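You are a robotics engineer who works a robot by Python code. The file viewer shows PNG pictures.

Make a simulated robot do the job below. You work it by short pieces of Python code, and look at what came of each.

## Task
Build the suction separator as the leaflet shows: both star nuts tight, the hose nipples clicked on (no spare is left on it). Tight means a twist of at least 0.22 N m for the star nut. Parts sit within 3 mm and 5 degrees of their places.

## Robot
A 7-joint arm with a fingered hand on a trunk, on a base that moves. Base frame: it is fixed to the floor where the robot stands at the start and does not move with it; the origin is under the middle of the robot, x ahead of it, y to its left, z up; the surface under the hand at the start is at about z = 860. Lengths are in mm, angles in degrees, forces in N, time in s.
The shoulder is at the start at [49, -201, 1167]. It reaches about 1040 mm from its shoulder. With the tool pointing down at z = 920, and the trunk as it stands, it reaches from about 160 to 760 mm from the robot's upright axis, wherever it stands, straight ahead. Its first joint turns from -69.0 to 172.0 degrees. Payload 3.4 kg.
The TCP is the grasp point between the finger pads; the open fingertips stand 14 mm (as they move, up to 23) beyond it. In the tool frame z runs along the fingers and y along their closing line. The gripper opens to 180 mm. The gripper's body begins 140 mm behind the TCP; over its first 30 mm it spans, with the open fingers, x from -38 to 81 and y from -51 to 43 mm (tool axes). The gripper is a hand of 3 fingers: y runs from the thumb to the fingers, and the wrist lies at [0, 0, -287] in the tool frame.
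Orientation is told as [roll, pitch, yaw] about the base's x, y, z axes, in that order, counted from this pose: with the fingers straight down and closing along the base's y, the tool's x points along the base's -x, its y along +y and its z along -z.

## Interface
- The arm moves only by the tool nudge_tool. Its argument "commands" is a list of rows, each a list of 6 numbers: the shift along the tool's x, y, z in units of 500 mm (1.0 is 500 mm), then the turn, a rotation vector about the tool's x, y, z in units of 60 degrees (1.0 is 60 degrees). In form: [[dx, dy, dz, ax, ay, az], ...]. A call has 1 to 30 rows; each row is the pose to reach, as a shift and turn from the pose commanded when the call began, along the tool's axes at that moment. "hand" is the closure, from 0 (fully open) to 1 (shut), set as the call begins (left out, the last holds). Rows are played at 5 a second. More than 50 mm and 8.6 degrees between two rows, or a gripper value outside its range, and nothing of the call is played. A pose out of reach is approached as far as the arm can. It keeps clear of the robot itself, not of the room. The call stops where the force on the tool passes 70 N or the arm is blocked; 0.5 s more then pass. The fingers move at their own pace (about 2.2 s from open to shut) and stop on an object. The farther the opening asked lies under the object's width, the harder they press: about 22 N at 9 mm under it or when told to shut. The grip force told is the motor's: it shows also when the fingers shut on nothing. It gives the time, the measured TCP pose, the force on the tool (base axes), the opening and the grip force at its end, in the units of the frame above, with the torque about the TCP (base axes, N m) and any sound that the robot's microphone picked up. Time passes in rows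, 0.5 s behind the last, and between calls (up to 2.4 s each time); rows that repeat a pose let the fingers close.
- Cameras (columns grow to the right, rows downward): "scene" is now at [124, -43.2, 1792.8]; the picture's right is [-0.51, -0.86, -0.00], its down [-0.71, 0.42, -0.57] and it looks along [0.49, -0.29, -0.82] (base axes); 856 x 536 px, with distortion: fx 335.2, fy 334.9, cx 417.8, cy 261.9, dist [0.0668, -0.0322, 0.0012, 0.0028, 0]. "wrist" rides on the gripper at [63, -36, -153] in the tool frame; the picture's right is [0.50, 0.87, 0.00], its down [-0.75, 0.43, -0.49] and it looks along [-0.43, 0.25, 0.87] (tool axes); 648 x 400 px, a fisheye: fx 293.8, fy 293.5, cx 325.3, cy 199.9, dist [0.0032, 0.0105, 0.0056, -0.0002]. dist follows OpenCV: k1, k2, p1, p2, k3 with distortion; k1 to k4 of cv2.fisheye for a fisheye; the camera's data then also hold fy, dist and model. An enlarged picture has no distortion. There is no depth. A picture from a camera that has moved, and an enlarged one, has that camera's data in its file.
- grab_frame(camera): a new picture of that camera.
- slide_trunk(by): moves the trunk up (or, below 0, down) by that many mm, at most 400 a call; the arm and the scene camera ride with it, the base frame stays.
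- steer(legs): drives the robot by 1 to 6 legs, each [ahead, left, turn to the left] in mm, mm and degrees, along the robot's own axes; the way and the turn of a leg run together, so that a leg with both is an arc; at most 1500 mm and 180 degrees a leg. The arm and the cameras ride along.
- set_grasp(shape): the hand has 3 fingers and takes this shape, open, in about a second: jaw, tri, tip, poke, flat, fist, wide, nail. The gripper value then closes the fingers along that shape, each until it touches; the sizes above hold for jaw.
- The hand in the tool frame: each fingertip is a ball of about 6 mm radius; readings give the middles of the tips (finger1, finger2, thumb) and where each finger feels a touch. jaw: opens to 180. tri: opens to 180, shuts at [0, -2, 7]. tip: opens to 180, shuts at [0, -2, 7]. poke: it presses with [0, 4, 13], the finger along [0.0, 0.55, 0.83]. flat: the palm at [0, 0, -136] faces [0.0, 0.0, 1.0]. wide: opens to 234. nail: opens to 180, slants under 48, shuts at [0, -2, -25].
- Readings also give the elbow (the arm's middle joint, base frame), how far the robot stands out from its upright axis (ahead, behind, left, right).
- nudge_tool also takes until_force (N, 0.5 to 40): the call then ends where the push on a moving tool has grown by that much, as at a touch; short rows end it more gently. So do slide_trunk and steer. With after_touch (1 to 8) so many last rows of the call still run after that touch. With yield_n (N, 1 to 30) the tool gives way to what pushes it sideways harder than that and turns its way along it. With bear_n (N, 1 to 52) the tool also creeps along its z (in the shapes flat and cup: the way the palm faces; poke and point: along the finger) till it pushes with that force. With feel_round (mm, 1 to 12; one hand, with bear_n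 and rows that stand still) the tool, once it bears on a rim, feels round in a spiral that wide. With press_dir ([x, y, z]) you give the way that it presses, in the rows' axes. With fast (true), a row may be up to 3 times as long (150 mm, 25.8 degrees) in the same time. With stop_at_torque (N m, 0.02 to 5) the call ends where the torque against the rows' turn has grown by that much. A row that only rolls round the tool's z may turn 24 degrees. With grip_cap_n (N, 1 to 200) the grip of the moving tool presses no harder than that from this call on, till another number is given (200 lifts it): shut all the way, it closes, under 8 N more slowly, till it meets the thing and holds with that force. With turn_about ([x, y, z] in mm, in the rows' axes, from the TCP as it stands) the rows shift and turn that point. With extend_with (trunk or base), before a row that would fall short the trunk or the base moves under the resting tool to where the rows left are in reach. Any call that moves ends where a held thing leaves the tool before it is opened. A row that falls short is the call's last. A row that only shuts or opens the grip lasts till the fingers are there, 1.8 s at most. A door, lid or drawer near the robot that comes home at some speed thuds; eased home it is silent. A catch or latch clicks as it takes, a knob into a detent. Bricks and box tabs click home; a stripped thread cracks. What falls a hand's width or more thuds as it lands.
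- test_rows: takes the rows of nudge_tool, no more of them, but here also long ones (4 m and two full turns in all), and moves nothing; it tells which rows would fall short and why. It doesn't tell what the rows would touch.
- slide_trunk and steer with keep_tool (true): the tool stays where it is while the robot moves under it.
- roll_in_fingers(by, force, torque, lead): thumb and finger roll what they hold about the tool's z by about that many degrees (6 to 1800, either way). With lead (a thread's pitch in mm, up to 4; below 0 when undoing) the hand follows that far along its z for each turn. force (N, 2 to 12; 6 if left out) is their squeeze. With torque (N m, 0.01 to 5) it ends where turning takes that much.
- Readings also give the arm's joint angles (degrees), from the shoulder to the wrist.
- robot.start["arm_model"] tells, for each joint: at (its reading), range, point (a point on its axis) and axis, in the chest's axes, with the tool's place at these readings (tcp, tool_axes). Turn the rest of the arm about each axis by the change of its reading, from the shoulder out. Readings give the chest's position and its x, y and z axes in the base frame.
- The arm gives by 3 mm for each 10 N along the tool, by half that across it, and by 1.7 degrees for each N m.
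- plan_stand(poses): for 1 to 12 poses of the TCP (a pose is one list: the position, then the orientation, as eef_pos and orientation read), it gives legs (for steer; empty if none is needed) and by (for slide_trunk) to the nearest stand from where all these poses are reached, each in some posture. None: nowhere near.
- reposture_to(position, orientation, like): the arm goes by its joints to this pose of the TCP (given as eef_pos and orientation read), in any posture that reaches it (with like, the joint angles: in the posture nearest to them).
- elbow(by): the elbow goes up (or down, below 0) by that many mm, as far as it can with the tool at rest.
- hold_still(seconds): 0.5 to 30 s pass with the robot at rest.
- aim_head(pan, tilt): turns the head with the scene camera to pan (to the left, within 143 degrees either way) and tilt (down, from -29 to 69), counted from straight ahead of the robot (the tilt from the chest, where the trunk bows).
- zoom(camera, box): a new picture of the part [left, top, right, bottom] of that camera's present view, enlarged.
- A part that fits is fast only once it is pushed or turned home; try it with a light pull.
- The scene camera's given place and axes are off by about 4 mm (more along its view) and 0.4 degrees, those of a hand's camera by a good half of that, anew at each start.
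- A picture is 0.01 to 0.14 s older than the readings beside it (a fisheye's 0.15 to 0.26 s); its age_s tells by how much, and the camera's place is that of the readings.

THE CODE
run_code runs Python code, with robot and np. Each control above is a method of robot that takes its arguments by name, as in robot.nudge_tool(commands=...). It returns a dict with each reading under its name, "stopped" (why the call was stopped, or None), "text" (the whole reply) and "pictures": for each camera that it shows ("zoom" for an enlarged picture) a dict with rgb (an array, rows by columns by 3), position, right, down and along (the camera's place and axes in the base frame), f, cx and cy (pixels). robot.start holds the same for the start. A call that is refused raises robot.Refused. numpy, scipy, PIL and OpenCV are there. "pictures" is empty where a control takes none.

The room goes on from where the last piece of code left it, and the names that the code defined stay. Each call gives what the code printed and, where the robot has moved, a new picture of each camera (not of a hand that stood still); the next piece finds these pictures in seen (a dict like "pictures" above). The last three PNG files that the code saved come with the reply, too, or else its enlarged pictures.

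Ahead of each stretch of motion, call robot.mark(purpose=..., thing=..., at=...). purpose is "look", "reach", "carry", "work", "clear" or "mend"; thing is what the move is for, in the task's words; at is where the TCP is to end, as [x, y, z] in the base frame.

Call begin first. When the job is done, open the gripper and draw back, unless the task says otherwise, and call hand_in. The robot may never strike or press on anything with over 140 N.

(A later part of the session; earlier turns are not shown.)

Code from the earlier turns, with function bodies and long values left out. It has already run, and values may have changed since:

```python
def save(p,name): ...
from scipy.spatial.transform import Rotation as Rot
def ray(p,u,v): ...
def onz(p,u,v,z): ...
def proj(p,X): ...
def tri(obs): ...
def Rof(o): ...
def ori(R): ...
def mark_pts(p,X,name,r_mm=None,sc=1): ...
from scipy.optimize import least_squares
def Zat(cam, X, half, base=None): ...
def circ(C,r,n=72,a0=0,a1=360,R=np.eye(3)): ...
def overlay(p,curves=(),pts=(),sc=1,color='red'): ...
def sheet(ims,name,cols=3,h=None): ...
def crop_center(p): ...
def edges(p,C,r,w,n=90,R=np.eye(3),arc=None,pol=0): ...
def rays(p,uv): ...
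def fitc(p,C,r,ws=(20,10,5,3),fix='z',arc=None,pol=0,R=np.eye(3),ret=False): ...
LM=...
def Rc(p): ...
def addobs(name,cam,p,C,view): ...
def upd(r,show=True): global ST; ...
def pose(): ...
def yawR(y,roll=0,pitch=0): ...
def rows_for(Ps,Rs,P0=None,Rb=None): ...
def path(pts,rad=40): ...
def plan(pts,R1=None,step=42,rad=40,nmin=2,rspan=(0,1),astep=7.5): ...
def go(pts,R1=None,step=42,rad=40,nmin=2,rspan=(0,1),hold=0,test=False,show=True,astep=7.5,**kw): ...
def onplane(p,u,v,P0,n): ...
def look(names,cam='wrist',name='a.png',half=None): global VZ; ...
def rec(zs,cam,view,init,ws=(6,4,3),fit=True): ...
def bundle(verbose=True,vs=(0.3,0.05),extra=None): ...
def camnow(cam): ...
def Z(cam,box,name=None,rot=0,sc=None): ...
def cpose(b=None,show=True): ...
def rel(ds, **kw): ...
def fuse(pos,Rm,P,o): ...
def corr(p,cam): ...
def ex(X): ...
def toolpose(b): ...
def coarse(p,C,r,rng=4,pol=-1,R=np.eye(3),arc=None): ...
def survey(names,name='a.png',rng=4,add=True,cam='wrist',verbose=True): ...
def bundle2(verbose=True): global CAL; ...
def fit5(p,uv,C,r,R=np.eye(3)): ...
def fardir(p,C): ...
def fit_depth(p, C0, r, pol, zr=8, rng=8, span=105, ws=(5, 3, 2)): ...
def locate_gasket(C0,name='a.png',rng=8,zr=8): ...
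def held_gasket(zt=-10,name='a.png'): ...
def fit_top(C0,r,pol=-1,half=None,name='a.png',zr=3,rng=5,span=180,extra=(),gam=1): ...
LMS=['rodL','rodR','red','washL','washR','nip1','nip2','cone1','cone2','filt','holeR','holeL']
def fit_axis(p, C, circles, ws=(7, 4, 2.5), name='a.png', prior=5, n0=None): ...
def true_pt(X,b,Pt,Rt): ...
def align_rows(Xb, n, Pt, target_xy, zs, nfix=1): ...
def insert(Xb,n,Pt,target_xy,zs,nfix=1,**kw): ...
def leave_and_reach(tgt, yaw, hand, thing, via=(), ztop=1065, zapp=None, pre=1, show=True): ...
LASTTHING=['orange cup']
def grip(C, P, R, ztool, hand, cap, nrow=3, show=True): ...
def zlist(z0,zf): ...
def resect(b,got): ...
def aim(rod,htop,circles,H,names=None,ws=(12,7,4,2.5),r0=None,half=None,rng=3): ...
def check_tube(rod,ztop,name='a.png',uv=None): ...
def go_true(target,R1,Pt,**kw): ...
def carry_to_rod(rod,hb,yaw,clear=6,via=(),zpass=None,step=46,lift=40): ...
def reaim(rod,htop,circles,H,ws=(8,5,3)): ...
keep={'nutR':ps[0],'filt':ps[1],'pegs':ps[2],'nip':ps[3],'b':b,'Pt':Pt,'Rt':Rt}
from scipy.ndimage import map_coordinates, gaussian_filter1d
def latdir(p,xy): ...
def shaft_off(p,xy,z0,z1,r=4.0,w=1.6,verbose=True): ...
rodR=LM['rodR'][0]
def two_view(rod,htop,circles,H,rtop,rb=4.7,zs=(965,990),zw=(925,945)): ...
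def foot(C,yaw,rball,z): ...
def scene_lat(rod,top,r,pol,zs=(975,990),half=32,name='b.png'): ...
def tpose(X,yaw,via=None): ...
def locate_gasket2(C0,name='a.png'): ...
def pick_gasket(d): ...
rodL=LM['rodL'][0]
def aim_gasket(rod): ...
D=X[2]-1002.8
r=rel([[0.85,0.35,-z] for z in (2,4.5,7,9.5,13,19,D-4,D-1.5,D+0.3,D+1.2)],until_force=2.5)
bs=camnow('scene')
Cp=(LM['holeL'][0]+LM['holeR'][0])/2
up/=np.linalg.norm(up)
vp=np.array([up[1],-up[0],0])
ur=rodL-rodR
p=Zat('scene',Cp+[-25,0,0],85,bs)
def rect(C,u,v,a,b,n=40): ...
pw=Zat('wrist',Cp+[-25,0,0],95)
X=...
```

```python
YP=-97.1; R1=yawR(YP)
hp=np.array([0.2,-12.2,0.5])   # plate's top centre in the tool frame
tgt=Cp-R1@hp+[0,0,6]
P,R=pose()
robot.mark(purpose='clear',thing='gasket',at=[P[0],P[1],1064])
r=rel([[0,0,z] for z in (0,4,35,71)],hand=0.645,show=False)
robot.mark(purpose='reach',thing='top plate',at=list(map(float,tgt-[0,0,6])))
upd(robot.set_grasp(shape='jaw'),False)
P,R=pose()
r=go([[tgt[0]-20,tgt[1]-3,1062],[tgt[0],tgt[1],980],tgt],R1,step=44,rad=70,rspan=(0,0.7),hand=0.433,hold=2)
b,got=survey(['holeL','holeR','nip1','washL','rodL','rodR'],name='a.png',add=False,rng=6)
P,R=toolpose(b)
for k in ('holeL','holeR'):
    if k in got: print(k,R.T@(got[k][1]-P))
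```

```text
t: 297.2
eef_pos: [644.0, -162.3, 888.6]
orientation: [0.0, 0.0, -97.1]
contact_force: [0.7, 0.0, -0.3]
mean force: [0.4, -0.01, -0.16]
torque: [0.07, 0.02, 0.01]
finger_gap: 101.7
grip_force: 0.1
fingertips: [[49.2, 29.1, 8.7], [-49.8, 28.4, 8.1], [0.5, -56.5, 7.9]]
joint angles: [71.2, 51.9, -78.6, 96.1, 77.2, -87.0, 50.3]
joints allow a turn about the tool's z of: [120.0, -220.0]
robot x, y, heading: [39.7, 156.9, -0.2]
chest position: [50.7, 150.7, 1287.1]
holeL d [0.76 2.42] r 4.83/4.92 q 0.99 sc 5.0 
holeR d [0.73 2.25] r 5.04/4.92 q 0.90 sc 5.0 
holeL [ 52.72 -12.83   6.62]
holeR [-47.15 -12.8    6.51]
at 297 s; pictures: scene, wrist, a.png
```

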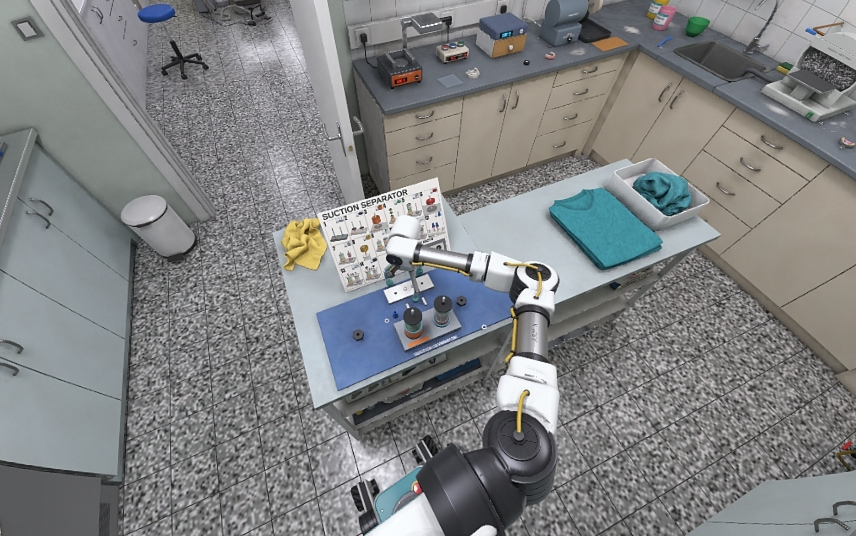

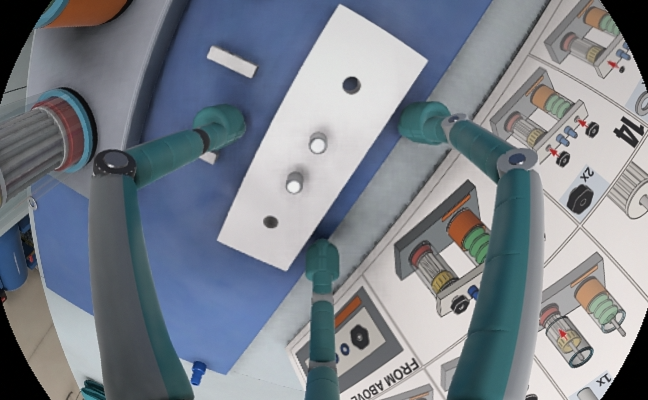

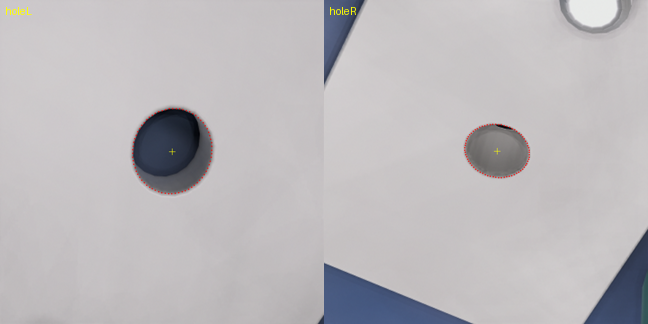

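```python
P,R=pose(); e=R@np.array([2.6,-0.6,5.3])
r=rel([e*0.6,e],until_force=5)
r=rel([[0,0,0]]*2,hand=0.70,grip_cap_n=15)
def plate_holes(h0=None,name='a.png'):
    b=camnow('wrist'); P,R=toolpose(b); out=[]; ims=[]; o=b['position']
    for x in (50,-50):
        C=P+R@(h0+[x,0,0]); p=Zat('wrist',C,14,b); C1,sc=coarse(p,C,4.9,4,1); C2,r2,q=fitc(p,C1,4.9,ws=(6,3,2),pol=1); out.append(C2); ims.append(overlay(p,[circ(C2,r2)],[C2]))
        print(x,R.T@(C2-P),'r %.2f q %.2f'%(r2,q))
    s=100/np.linalg.norm(out[0]-out[1]); out=[o+(c-o)*s for c in out]
    print('scaled',[R.T@(c-P) for c in out]); sheet(ims,name,2,h=400)
    return b,P,R,out
b,P,R,hs=plate_holes(np.array([0.2,-12.2,1.2]))
```

```text
t: 298.1
eef_pos: [643.1, -158.8, 882.8]
orientation: [0.1, 0.0, -97.1]
contact_force: [-0.6, 0.3, -0.5]
torque: [-0.02, -0.05, -0.03]
finger_gap: 101.7
grip_force: 0.0
fingertips: [[49.2, 29.1, 8.7], [-49.8, 28.4, 8.1], [0.5, -56.5, 7.9]]
joint angles: [70.8, 51.6, -78.8, 96.2, 76.8, -86.6, 50.7]
joints allow a turn about the tool's z of: [120.0, -220.0]
robot x, y, heading: [39.7, 156.9, -0.2]
chest position: [50.5, 150.7, 1287.1]
t: 299.9
eef_pos: [641.4, -160.1, 883.0]
orientation: [0.1, 0.1, -97.1]
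contact_force: [-0.2, 0.3, -0.3]
mean force: [-0.11, 0.32, -0.08]
torque: [-0.01, 0.0, 0.01]
finger_gap: 66.5
grip_force: 15.3
fingertips: [[25.4, 18.2, 5.7], [-25.4, 17.7, 5.6], [0.3, -44.9, 7.6]]
touch: [[24.8, 14.8, 6.2], [-26.3, 14.3, 5.7], [0.4, -41.1, 6.9]]
joint angles: [70.7, 51.7, -78.8, 96.3, 76.7, -86.5, 50.7]
joints allow a turn about the tool's z of: [120.0, -220.0]
robot x, y, heading: [39.7, 156.9, -0.2]
chest position: [50.8, 150.6, 1287.1]
50 [ 49.08 -14.27   1.2 ] r 4.86 q 0.97
-50 [-51.31 -14.25   1.19] r 5.06 q 0.93
scaled [array([ 49.13, -14.35,   0.61]), array([-50.87, -14.33,   0.61])]
at 300 s; pictures: scene, wrist, a.png
```

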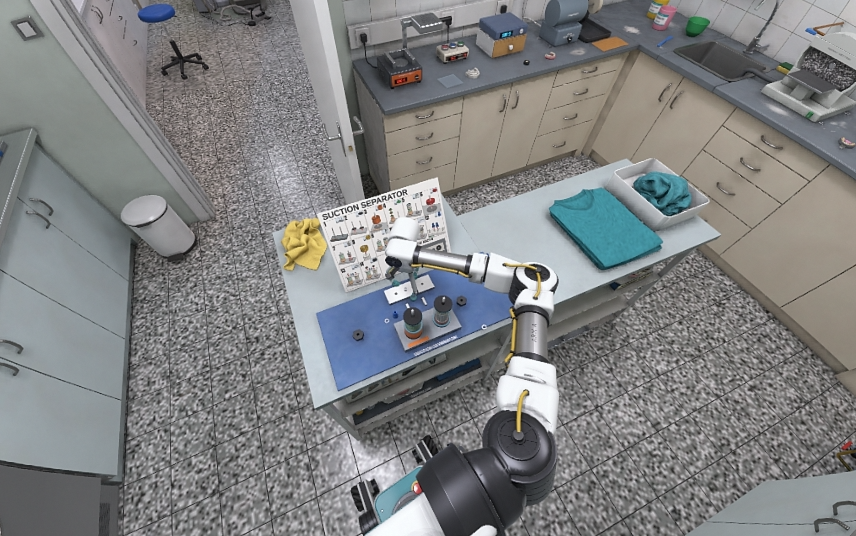

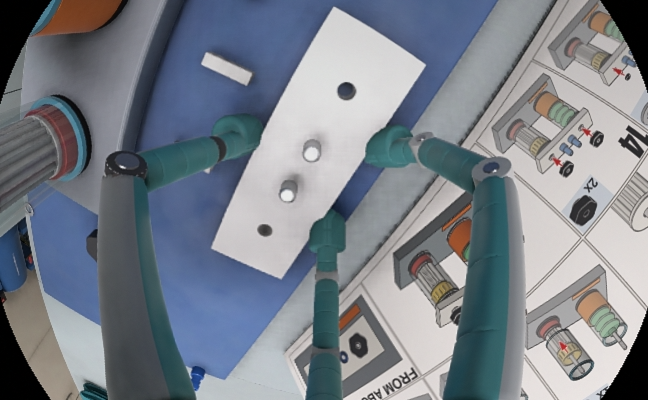

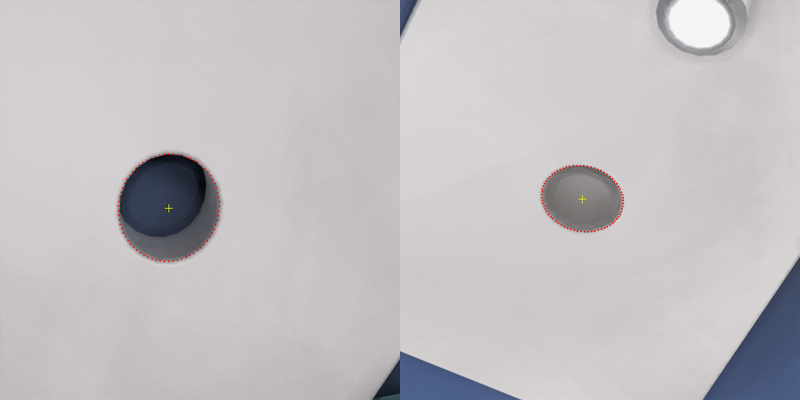

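```python
def line_edges(p,A,B,nrm,w,n=16):
    # sub-pixel edge points across the 3D segment A-B, searched along nrm within +-w mm
    im=p['rgb'].astype(float); ss=np.arange(-w-0.6,w+0.6,0.02); out=[]
    for t in np.linspace(0,1,n):
        X=A+(B-A)*t; uv=proj(p,X+ss[:,None]*nrm)
        if uv.min()<1 or uv[:,0].max()>im.shape[1]-2 or uv[:,1].max()>im.shape[0]-2: continue
        pr=np.stack([map_coordinates(im[...,c],[uv[:,1],uv[:,0]],order=1) for c in range(3)],1).mean(1)
        g=-gaussian_filter1d(pr,5,order=1); g[np.abs(ss)>w]=0; i=np.argmax(g)
        if g[i]>0.4: out.append(uv[i])
    return np.array(out)
PD=dict(a=85.,b=28.)
def fit_plate(c0,Rp0,free=False,name='a.png',ws=(2.5,1.2,0.7)):
    b=camnow('wrist'); P,R=toolpose(b); o=b['position']
    cors=[(1,1),(1,-1),(-1,1),(-1,-1)]
    zs=[Zat('wrist',c0+Rp0@[sx*70,sy*14,0],26,b) for sx,sy in cors]
    x=np.r_[np.zeros(6),PD['a'],PD['b']]
    def un(x): return c0+x[:3],Rot.from_rotvec(np.radians(x[3:6])).as_matrix()@Rp0
    for w in ws:
        c,Rp=un(x); a,bb=x[6:]; E=[]
        for (sx,sy),p in zip(cors,zs):
            e=line_edges(p,c+Rp@[sx*(a-2),sy*bb,0],c+Rp@[sx*(a-32),sy*bb,0],Rp[:,1]*sy,w)
            if len(e): E.append((rays(p,e),1,sy,p,e))
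            e=line_edges(p,c+Rp@[sx*a,sy*(bb-2),0],c+Rp@[sx*a,sy*2,0],Rp[:,0]*sx,w)
            if len(e): E.append((rays(p,e),0,sx,p,e))
        def res(x):
            c,Rp=un(x); n=Rp[:,2]; out=[]
            for d,ax,sg,_,_ in E:
                X=o+d*(((c-o)@n)/(d@n))[:,None]; out.append((X-c)@Rp[:,ax]*sg-x[6+ax])
            pri=[x[3]*5,x[4]*5,(x[2])*5] if free else [(x[6]-PD['a'])*30,(x[7]-PD['b'])*30]
            return np.r_[np.concatenate(out),pri]
        s=least_squares(res,x,loss='cauchy',f_scale=0.1*w); x=s.x
    c,Rp=un(x); print('plate',c,'tool',R.T@(c-P),'n',Rp[:,2],'az %.2f'%np.degrees(np.arctan2(Rp[1,0],Rp[0,0])),'dims',x[6:],'med %.3f'%np.median(np.abs(s.fun)),[len(e[4]) for e in E])
    if name: sheet([overlay(p,[rect(c,Rp[:,0],Rp[:,1],x[6],x[7],80)],[]) for p in zs],name,2,h=450)
    return b,c,Rp,x
c0=(hs[0]+hs[1])/2; u=(hs[0]-hs[1]); u[2]=0; u/=np.linalg.norm(u); Rp0=np.stack([u,np.cross([0,0,1],u),[0,0,1]],1)
b,c,Rp,x=fit_plate(c0,Rp0,free=True); print(c-c0)
PD.update(a=x[6],b=x[7])
b,c,Rp,x=fit_plate(c0,Rp0,name=None)
```

```text
plate [ 627.37 -158.87  882.49] tool [ -0.64 -14.44   0.61] n [-0.  0.  1.] az 82.88 dims [84.64 27.85] med 0.003 [16, 16, 16, 16, 16, 16, 16, 16]
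[-0.07  0.24  0.  ]
plate [ 627.36 -158.87  882.48] tool [ -0.64 -14.45   0.62] n [-0.  0.  1.] az 82.88 dims [84.64 27.85] med 0.001 [16, 16, 16, 16, 16, 16, 16, 16]
at 300 s; pictures: a.png
```

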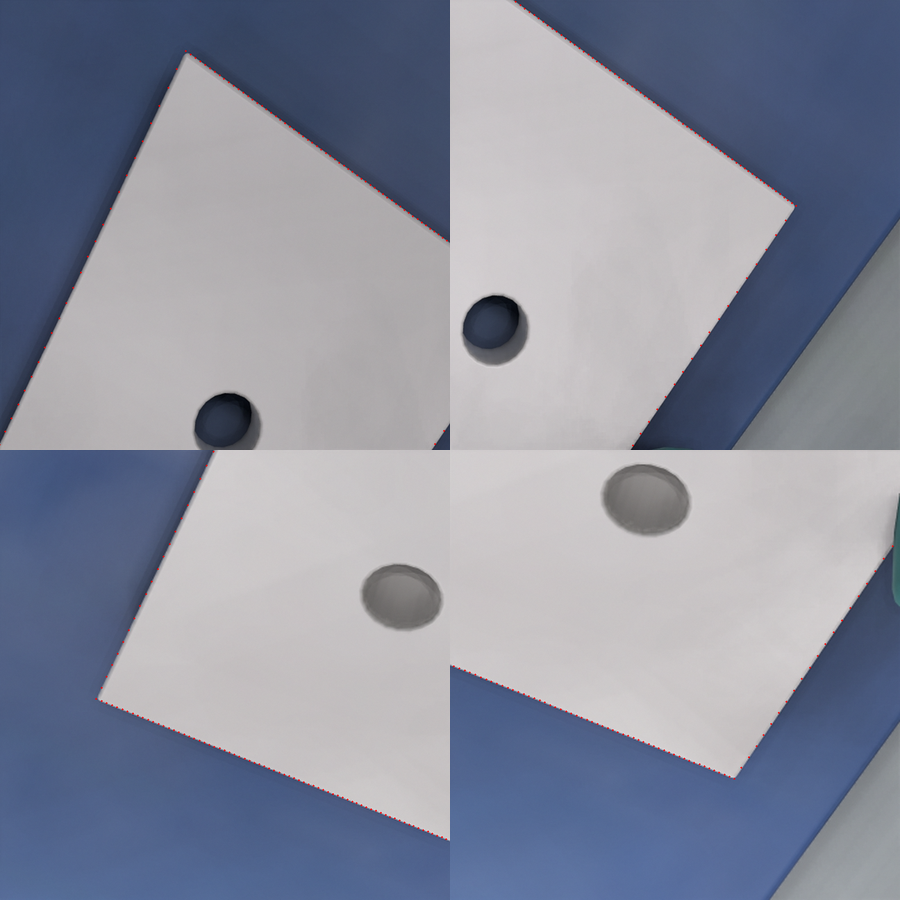

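```python
PD.update(a=85.02,b=27.98)
for k in ('holeL','holeR'): LMS.remove(k)
hp=np.array([-0.88,-14.36,1.3]); Mr=(rodL+rodR)/2
R1=yawR(-97.1); tgt=Mr+[0,0,6+14]-R1@hp
robot.mark(purpose='carry',thing='top plate',at=[tgt[0],tgt[1],1018])
P,R=pose(); Rin=R.T@Rp
r=go([[P[0],P[1],1082],[tgt[0],tgt[1],1084],tgt],R1,step=36,rad=34,hold=2)
P,R=pose()
b,c,Rp,x=fit_plate(P+R@hp,R@Rin)
b,got=survey(LMS,name='b.png',add=False); Pt,Rt=resect(b,got)
```

```text
t: 303.1
eef_pos: [491.1, -143.1, 1058.6]
orientation: [-0.2, 0.2, -97.1]
contact_force: [0.2, 0.4, -1.2]
mean force: [-0.33, 0.14, -0.97]
torque: [-0.02, -0.03, 0.0]
finger_gap: 66.7
grip_force: 15.1
fingertips: [[26.8, 17.4, 6.1], [-26.6, 17.3, 4.7], [-0.5, -46.0, 6.9]]
touch: [[25.9, 12.8, 6.1], [-27.4, 12.6, 5.4], [0.3, -43.4, 6.9]]
joint angles: [82.1, 68.6, -68.8, 129.6, 95.7, -102.0, 67.9]
joints allow a turn about the tool's z of: [100.0, -240.0]
robot x, y, heading: [39.6, 156.9, -0.2]
chest position: [50.4, 150.9, 1287.0]
plate [ 475.29 -142.15 1057.1 ] tool [ -0.91 -16.     1.85] n [0. 0. 1.] az 82.55 dims [85.02 27.98] med 0.018 [16, 16, 16, 16, 16, 16, 16, 16]
rodL d [-0.97  1.8 ] r 3.89/2.97 q 1.00 sc 1.4 REJ
washL d [-2.24  1.38] r 7.73/7.85 q 1.00 sc 3.8 
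washR d [-2.03  1.24] r 7.83/7.85 q 1.00 sc 5.0 
nip1 d [-2.07  1.5 ] r 5.45/5.45 q 1.00 sc 3.1 
nip2 d [ 1.09 -5.86] r 5.67/5.40 q 0.61 sc 2.5 REJ
true TCP [ 492.85 -144.47 1058.94] shift [ 1.57 -1.23  0.04] +- [1.07 0.91 0.54] rot [-0.05 -0.15 -0.03] cost 1.0 n 3
at 303 s; pictures: scene, wrist, a.png, b.png
```

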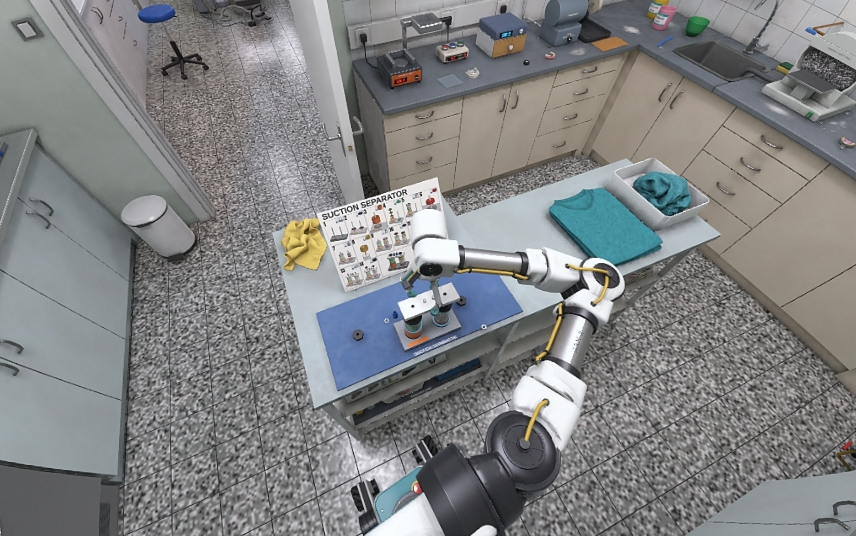

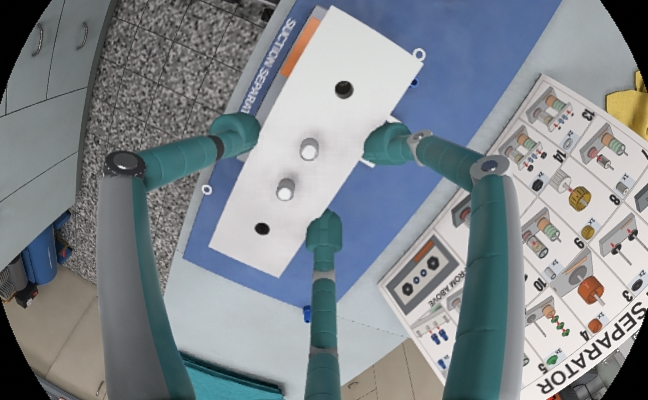

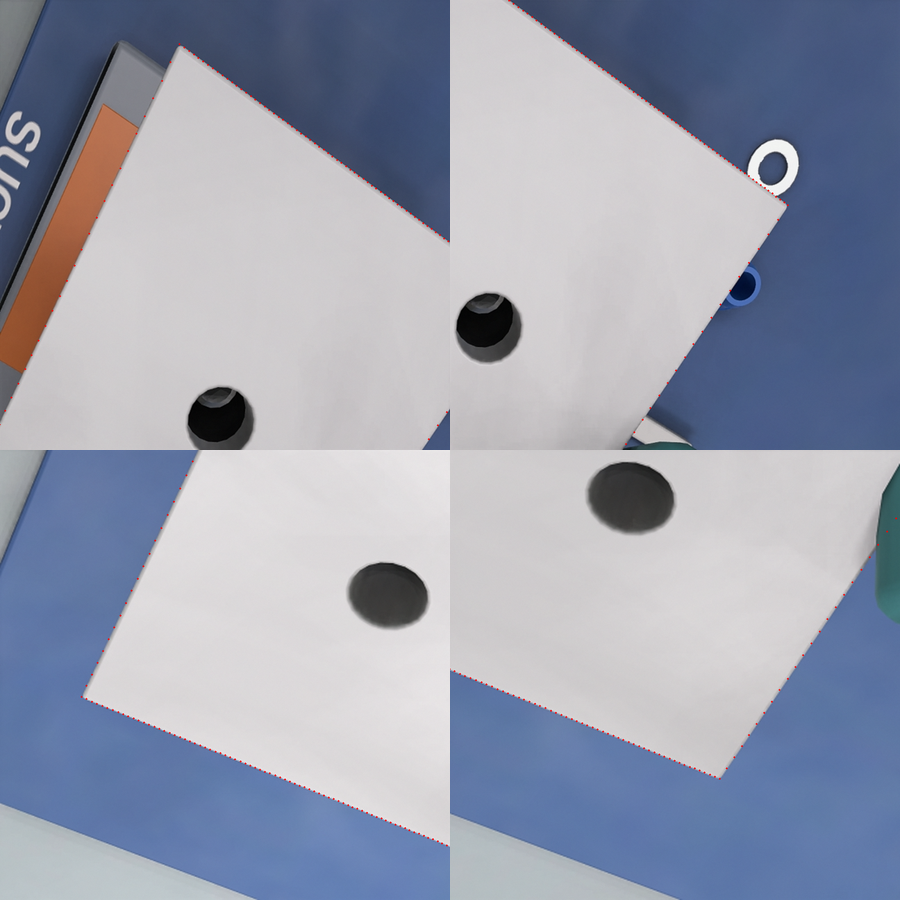

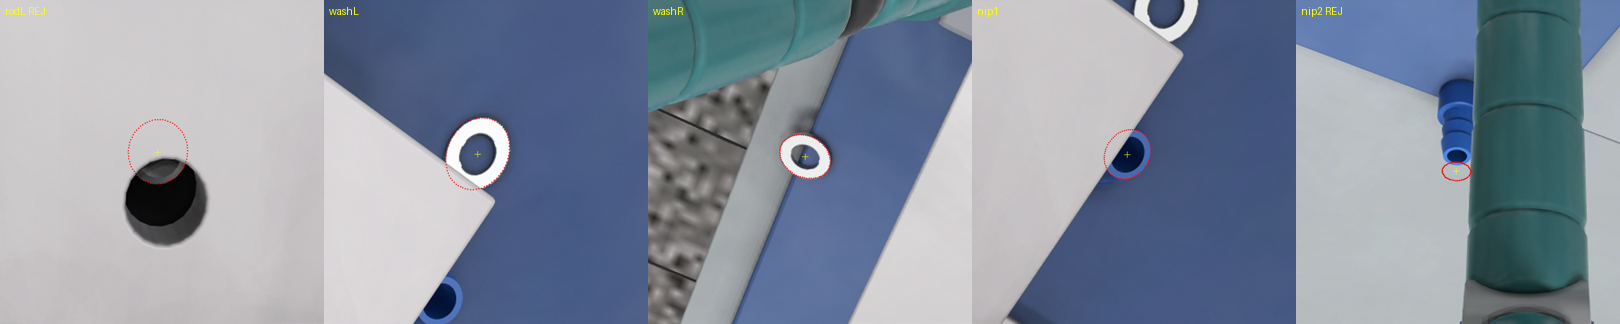

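```python
def plate_true(c,Rp,b,Pt,Rt):
    P,R=toolpose(b); ct=true_pt(c,b,Pt,Rt); Rpt=Rt@R.T@Rp
    return ct+Rpt[:,2]*0.65,Rpt
P,R=toolpose(b)
# rod L through the hole: near-camera arc of its top
C0=rodL+[-1.2,1.5,0]; p=Zat('wrist',C0+[0,0,10],9,b); a=fardir(p,C0)
g=dict(p); g['rgb']=np.clip((p['rgb'].astype(float)/255)**0.6*330,0,255).astype(np.uint8); g.pop('_g',None)
hl=c+Rp@[50,0,0.65]
overlay(g,[circ(C0,2.97),circ(C0-[0,0,1],3.97),circ(hl,4.95),circ(hl-[0,0,14],4.7)],[C0],sc=1.2).save('a.png')
ct,Rpt=plate_true(c,Rp,b,Pt,Rt); print('wrist: L',ct+Rpt@[50,0,0]-rodL,'R',ct+Rpt@[-50,0,0]-rodR)
bs,gs=survey(['washL','washR','nip1','nip2'],name=None,add=False,cam='scene')
off=np.mean([gs[k][1]-LM[k][0] for k in gs],0); print(off)
ims=[]
for sx,ro in ((1,rodL),(-1,rodR)):
    C=ct+Rpt@[50*sx,0,0]; p=Zat('scene',C,16,bs); C1,sc=coarse(p,C,4.9,4,1); C2,r2,q=fitc(p,C1,4.9,ws=(6,3,2),pol=1); print(C2-ro-off*0.8,r2,q); ims.append(overlay(p,[circ(C2,r2)],[C2]))
sheet(ims,'b.png',2,h=350)
```

```text
wrist: L [ 1.96 -2.68 19.5 ] R [ 1.35 -2.49 20.02]
washL d [ 0.4  -0.15] r 7.85/7.85 q 1.00 sc 5.0 
washR d [ 0.46 -0.36] r 7.85/7.85 q 1.00 sc 5.0 
nip1 d [ 0.38 -0.17] r 5.48/5.45 q 1.00 sc 4.4 
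nip2 d [-349.32  285.86] r 451.48/5.40 q 1.00 sc 1.5 REJ
[ 0.41 -0.23  0.  ]
[ 0.96 -3.16 19.5 ] 4.89244134736364 1.0
[ 0.12 -2.89 20.02] 4.896427903308228 1.0
at 303 s; pictures: a.png, b.png
```

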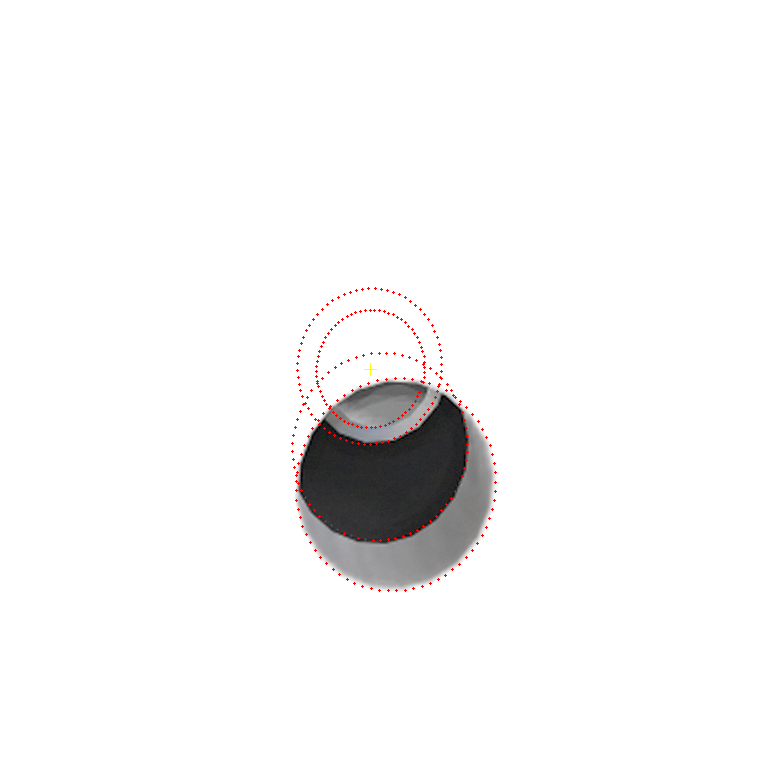

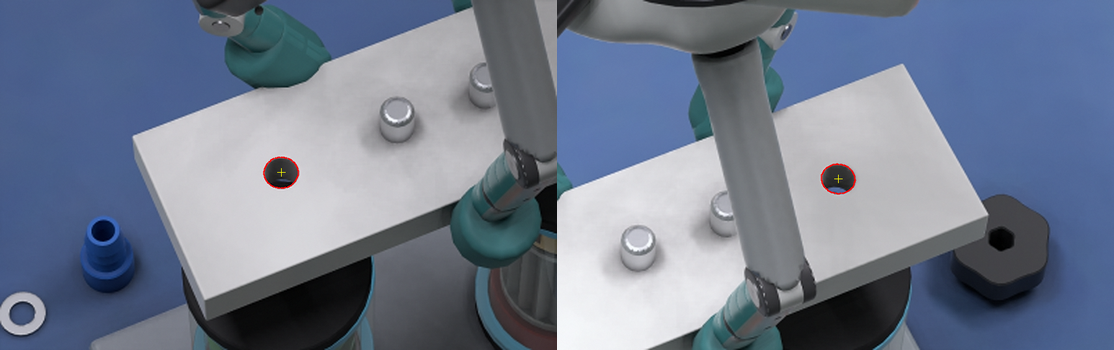

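```python
def move_about(X,rv,ds,fr=None,**kw):
    # rotate by rv (deg, base axes) about the point X and shift by ds (list)
    P,R=pose(); rows=[]; rv=np.radians(np.array(rv,float))
    for i,d in enumerate(ds):
        f=1 if fr is None else fr[i]
        Rf=Rot.from_rotvec(rv*f).as_matrix(); dd=X+Rf@(P-X)+np.array(d,float)-P
        rows.append(list(map(float,np.r_[R.T@dd/500,np.degrees(R.T@rv*f)/60])))
    return upd(robot.nudge_tool(commands=rows,**kw))
tilt=np.degrees(np.cross(Rpt[:,2],[0,0,1])); print(tilt)
r=move_about(c,tilt+[0,0,0.4],[[-1.05,3.0,z] for z in (-0.5,-2,-4,-6,-8,-12,-17,-21,-21)],until_force=3)
print(r['stopped'])
def plate_check():
    P,R=pose(); b,c,Rp,x=fit_plate(P+R@hpl[0],R@hpl[1],name=None); P,R=toolpose(b); hpl[:]=[R.T@(c-P),R.T@Rp]
    b,got=survey(LMS,name=None,add=False,verbose=False); print(list(got)); Pt,Rt=resect(b,got)
    ct,Rpt=plate_true(c,Rp,b,Pt,Rt); eL=ct+Rpt@[50,0,0]-rodL; eR=ct+Rpt@[-50,0,0]-rodR; print('L',eL,'R',eR,'n',Rpt[:,2])
    ims=[]
    for sx in (1,-1):
        hl=c+Rp@[50*sx,0,0.65]; p=Zat('wrist',hl+[0,0,2],10,b); ims.append(overlay(p,[circ(hl,4.95)],[hl]))
    sheet(ims,'a.png',2,h=450)
    return c,Rpt,eL,eR
hpl=[R.T@(c-P),R.T@Rp]
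c,Rpt,eL,eR=plate_check()
```

```text
[ 0.3  -0.02  0.  ]
t: 305.2
eef_pos: [489.8, -139.4, 1037.5]
orientation: [-0.1, 0.3, -96.6]
contact_force: [1.0, 0.2, -0.9]
torque: [0.03, -0.04, -0.04]
finger_gap: 66.6
grip_force: 14.5
fingertips: [[26.8, 17.4, 6.1], [-26.6, 17.3, 4.7], [-0.5, -46.0, 6.9]]
touch: [[25.6, 13.8, 5.5], [-26.9, 13.1, 5.9], [-0.9, -42.4, 7.6]]
joint angles: [79.7, 68.7, -69.8, 130.5, 93.1, -99.9, 67.7]
joints allow a turn about the tool's z of: [100.0, -240.0]
robot x, y, heading: [39.7, 156.9, -0.2]
chest position: [50.8, 150.9, 1287.0]
None
plate [ 473.98 -138.68 1035.98] tool [ -1.03 -15.88   1.71] n [ 0. -0.  1.] az 82.87 dims [85.02 27.98] med 0.019 [16, 16, 16, 16, 16, 16, 16, 16]
['rodL', 'rodR', 'washL', 'washR', 'nip1']
true TCP [ 490.25 -140.72 1039.5 ] shift [ 0.38 -1.23  1.83] +- [0.17 0.18 0.18] rot [ 0.1  -0.16 -0.01] cost 2.1 n 5
L [-0.85  0.83  0.64] R [-0.85  0.94  0.23] n [-0. -0.  1.]
at 305 s; pictures: scene, wrist, a.png
```

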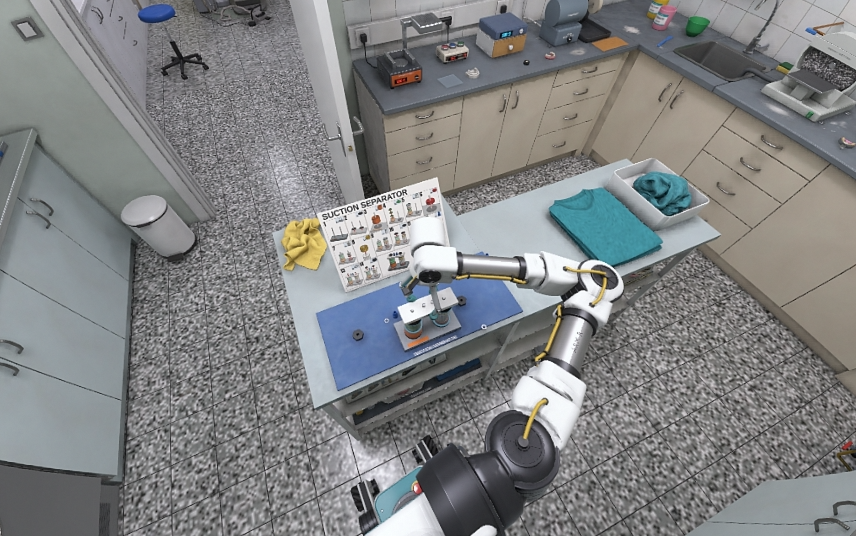

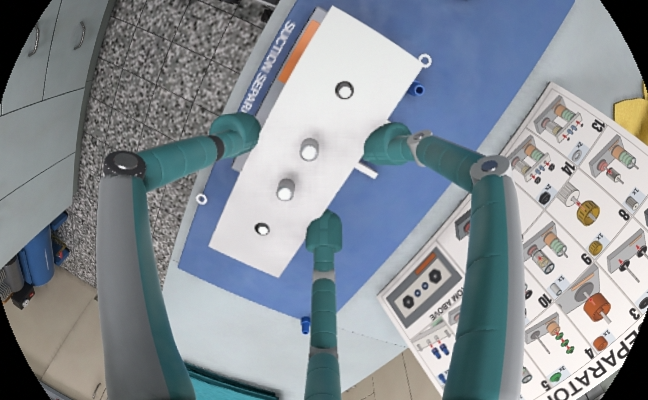

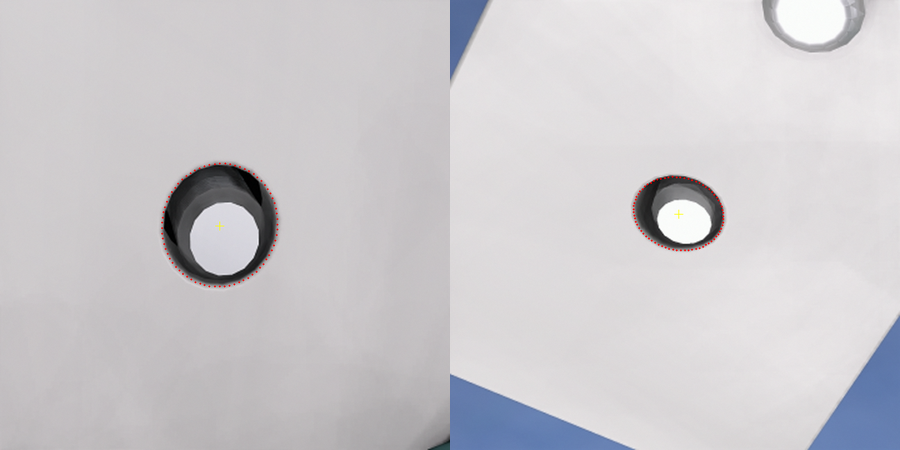

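```python
D=1038.45-1017.4
r=move_about(c,[-0.15,0,0],[[0.95,-1.0,-z] for z in (1,2.5,4.5,6.5,8.5,12,D-4,D-1.5,D+0.3,D+1.5)],until_force=4)
print(r['stopped'])
c,Rpt,eL,eR=plate_check()
```

```text
t: 307.4
eef_pos: [491.1, -138.6, 1019.0]
orientation: [0.0, 0.3, -96.6]
contact_force: [0.2, -0.3, 2.2]
torque: [-0.03, 0.0, -0.01]
finger_gap: 67.4
grip_force: 14.2
fingertips: [[26.8, 17.4, 6.1], [-26.7, 15.6, 5.3], [-0.5, -46.0, 6.9]]
touch: [[25.8, 12.8, 6.0], [-27.3, 12.3, 6.5], [-1.1, -42.8, 7.3]]
joint angles: [77.5, 68.8, -70.9, 130.5, 90.4, -98.1, 67.3]
joints allow a turn about the tool's z of: [100.0, -230.0]
robot x, y, heading: [39.7, 156.9, -0.2]
chest position: [50.3, 151.1, 1287.1]
None
plate [ 475.21 -137.84 1017.24] tool [ -0.98 -16.18   1.77] n [0. 0. 1.] az 83.05 dims [85.02 27.98] med 0.018 [16, 16, 16, 16, 16, 16, 16, 16]
['rodL', 'rodR', 'washL', 'washR', 'nip1']
true TCP [ 491.91 -140.92 1018.9 ] shift [ 0.51 -2.17 -0.1 ] +- [0.15 0.16 0.17] rot [ 0.11 -0.08  0.01] cost 1.9 n 5
L [  0.35   0.74 -20.25] R [  0.7   0.8 -20.2] n [0. 0. 1.]
at 307 s; pictures: scene, wrist, a.png
```

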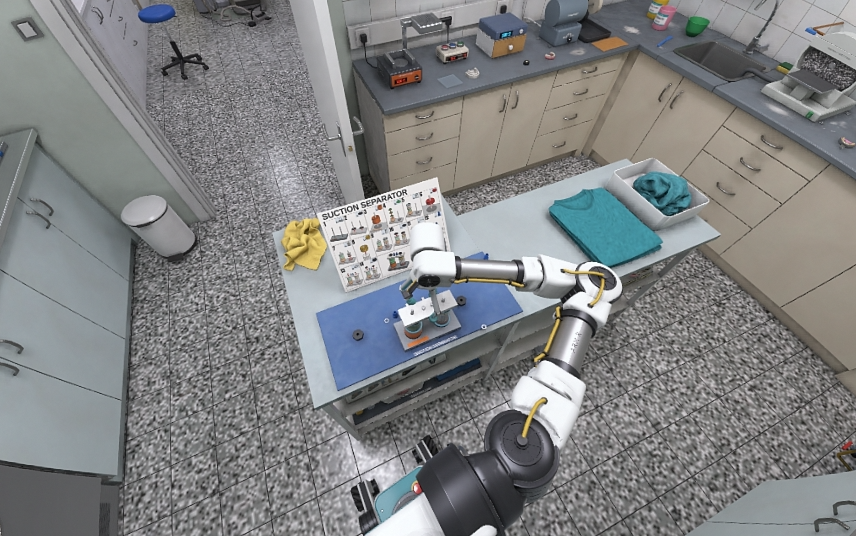

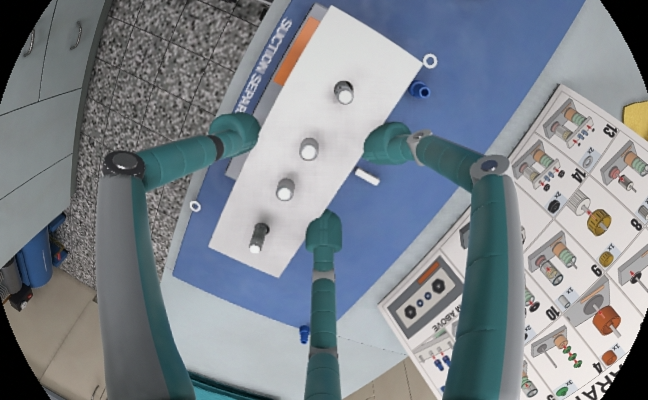

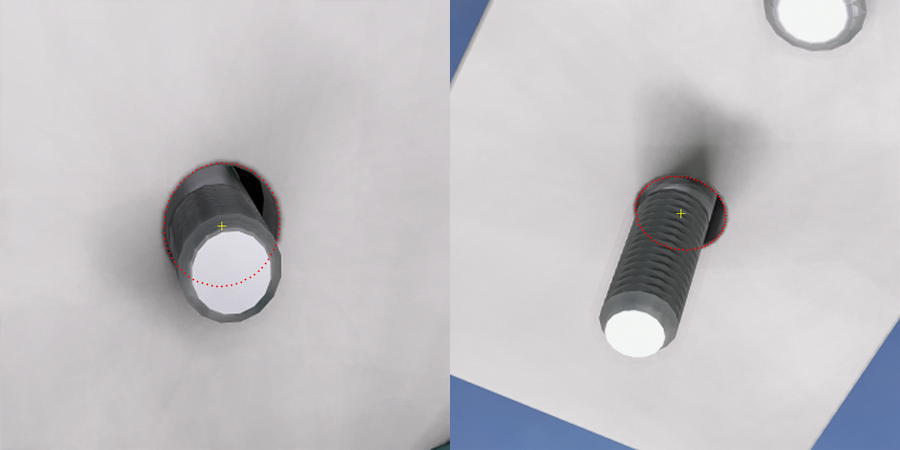

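```python
b,got=survey(LMS,name=None,add=False,verbose=False); Pt,Rt=resect(b,got); P,R=toolpose(b)
pc=Pt+Rt@hpl[0]; Rpt=Rt@hpl[1]; pc=pc+Rpt[:,2]*0.65; print('plate top centre',pc)
ims=[]
for sx in (1,-1):
    C0=P+R@Rt.T@(pc+Rpt@[14*sx,0,12]-Pt); p=Zat('wrist',C0-[0,0,4],12,b)
    base=P+R@Rt.T@(pc+Rpt@[14*sx,0,0]-Pt)
    ims.append(overlay(p,[circ(C0,3.4),circ(C0-[0,0,1.5],5),circ(base,5)],[C0]))
sheet(ims,'a.png',2,h=500)
ps=Zat('scene',P+[0,0,60],95); save(ps,'b.png')
pw=camnow('wrist'); w1=Z('wrist',[80,100,280,220]); w2=Z('wrist',[350,100,550,220]); sheet([w1,w2],'c.png',2)
keep.update(ps=ps,w1=w1,w2=w2,P=P,R=R)
```

```text
true TCP [ 491.91 -140.92 1018.91] shift [ 0.51 -2.17 -0.09] +- [0.15 0.16 0.17] rot [ 0.11 -0.08  0.01] cost 1.9 n 5
plate top centre [ 475.73 -140.02 1017.77]
at 307 s; pictures: a.png, b.png, c.png
```

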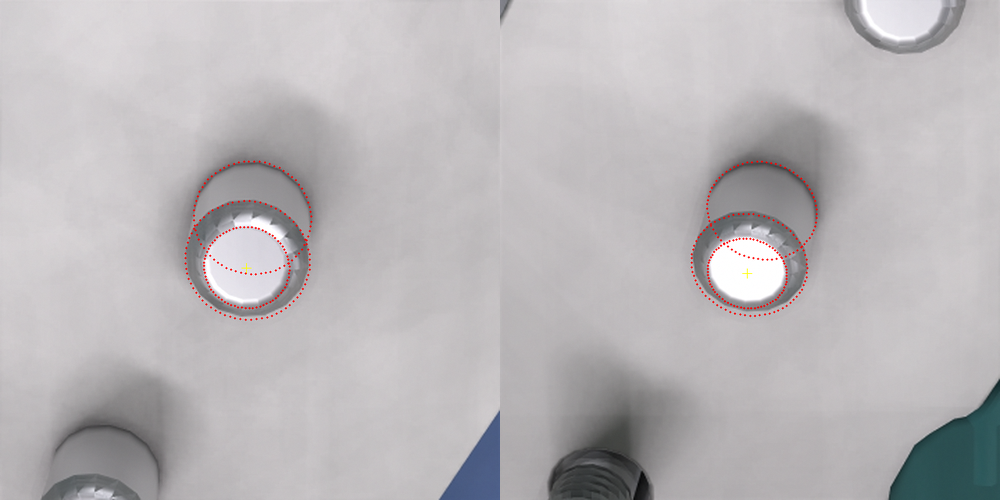

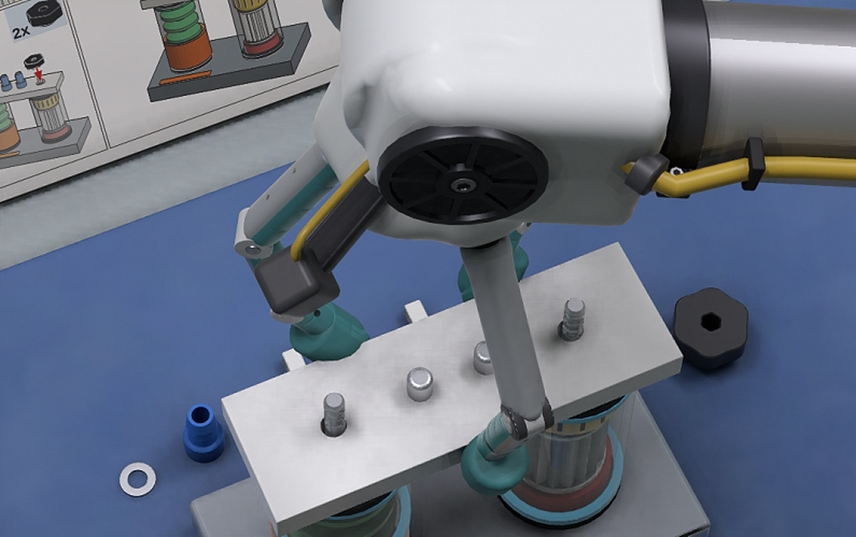

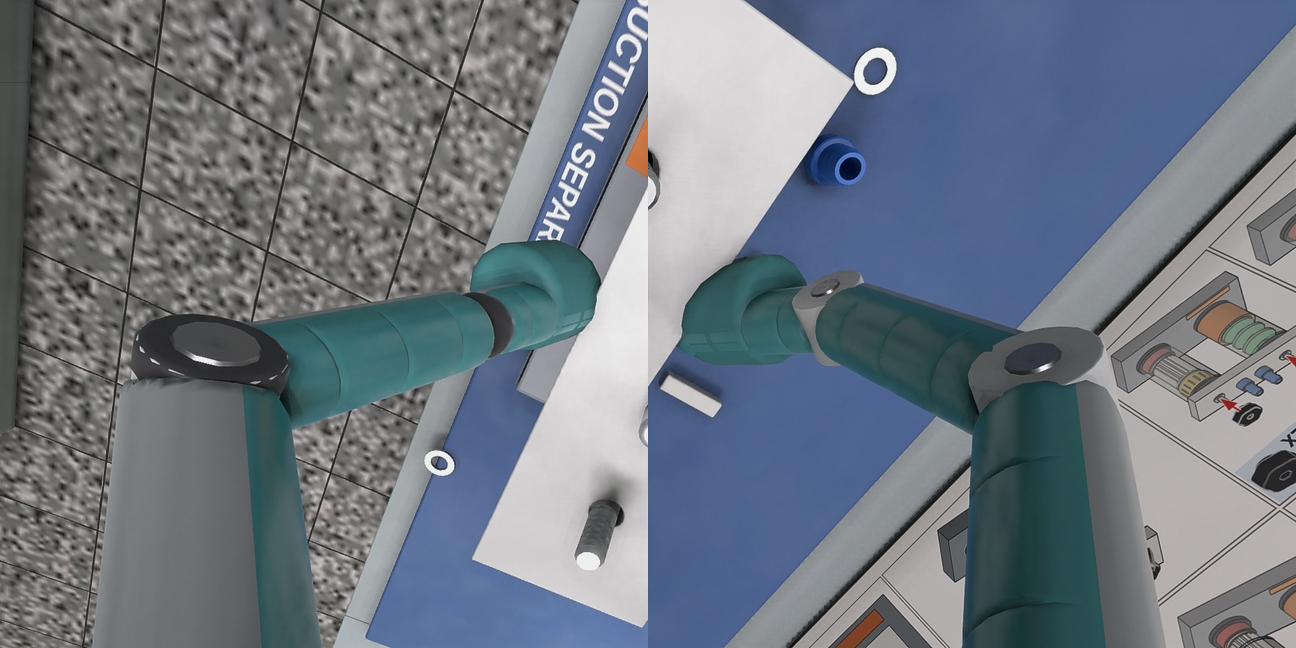

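```python
P,R=keep['P'],keep['R']
for o in [[(ps,252,248),(w2,385,357)],[(ps,508,424),(w1,215,342)]]:
    X,res=tri(o); t=R.T@(X-P); print(t,np.hypot(*t[:2]),res)
# nipple shape from the earlier low view
pn=keep['nip']; Cn=LM['nip1'][0]+(toolpose(keep['b'])[0]-keep['Pt'])
C1,sc=coarse(pn,Cn,5.45,3,-1); C2,r2,q=fitc(pn,C1,5.45,ws=(5,3,2),pol=-1); print(C2,r2)
NIP=[(5.47,0),(4.0,0),(7.0,-7.5),(7.0,-13),(9,-18.3),(9,-30)]
overlay(pn,[circ(C2+[0,0,dz],r) for r,dz in NIP],[C2],sc=1.5).save('a.png')
```

```text
[ 60.77  25.   -76.16] 65.71309053789386 [1.43 1.43]
[  6.68 -76.35 -77.58] 76.64029405179717 [1.03 1.03]
[566.94 -71.17 897.32] 5.478757488348679
at 307 s; pictures: a.png
```

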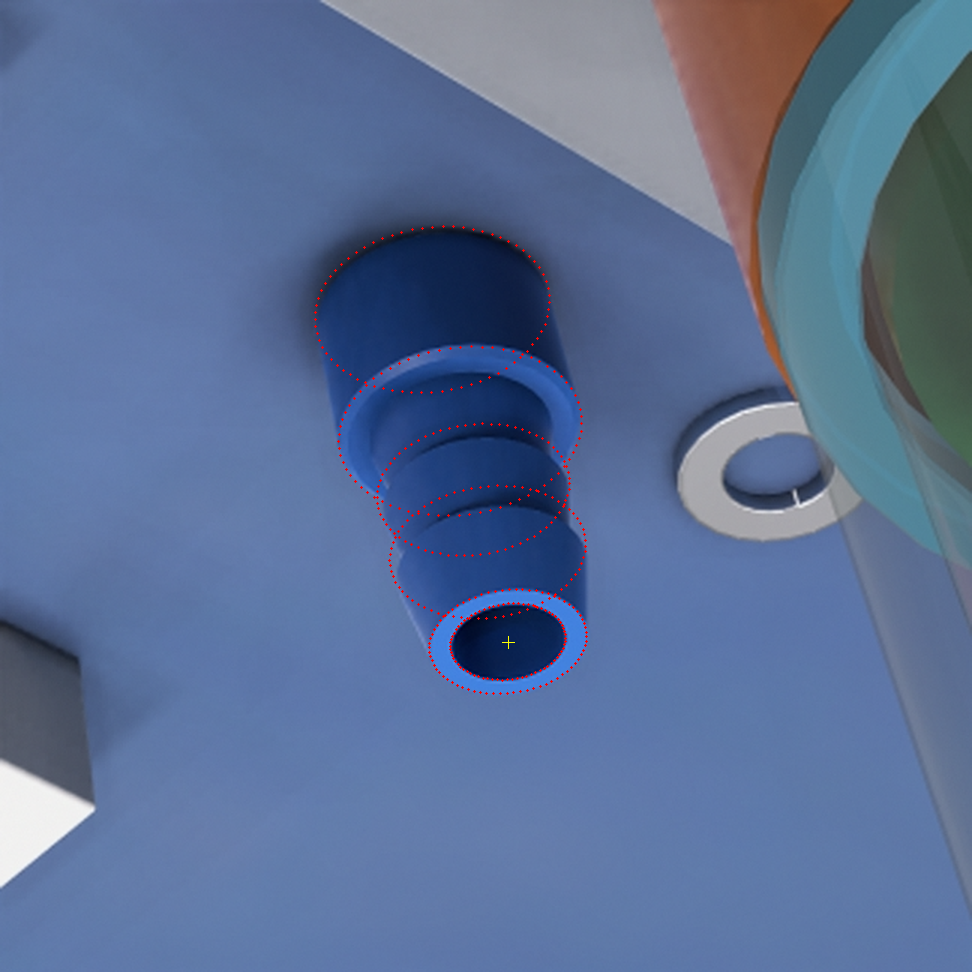

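```python
pegs={'L':pc+Rpt@[14,0,0],'R':pc+Rpt@[-14,0,0]}
Cn=LM['nip1'][0].copy(); R1=yawR(-157); GC=np.array([0.2,-1.3,0])
tgt=Cn-R1@(GC+[0,0,2.5])
LASTTHING[0]='top plate'
leave_and_reach(tgt,-157,0.52,'hose nipple',ztop=1062)
P,R=pose()
r=go([[tgt[0]-10,tgt[1]-8,1064],[tgt[0]+3,tgt[1],1000],tgt],R1,step=40,rad=45,rspan=(0,0.55),hand=0.82,hold=2)
NIPC=[(5.47,0,'full',-1),(4.0,0,'full',1),(9.0,-30,('near',70),0)]
b=camnow('wrist'); P,R=toolpose(b); p=Zat('wrist',Cn-[0,0,10],20,b)
C1,sc=coarse(p,Cn,4.0,6,1); c,n=fit_axis(p,C1,NIPC,ws=(8,5,3),prior=0.3); print(R.T@(c-P))
```

```text
t: 313.7
eef_pos: [567.4, -71.5, 901.4]
orientation: [0.2, 0.1, -157.0]
contact_force: [-0.5, -0.3, -0.8]
mean force: [0.1, -0.32, -0.05]
torque: [-0.03, 0.03, 0.0]
finger_gap: 32.4
grip_force: 0.2
fingertips: [[19.9, 11.1, 7.7], [-18.9, 10.8, 6.5], [-0.4, -23.8, 7.4]]
joint angles: [70.8, 52.5, -80.6, 115.4, 75.6, -89.5, 128.8]
joints allow a turn about the tool's z of: [40.0, -300.0]
robot x, y, heading: [39.7, 156.9, -0.2]
chest position: [48.7, 150.8, 1288.5]
top [566.78 -68.68 897.92] tilt [-0.23 -0.02] med 0.023
[ 0.39 -3.04  3.3 ]
at 314 s; pictures: scene, wrist, a.png
```

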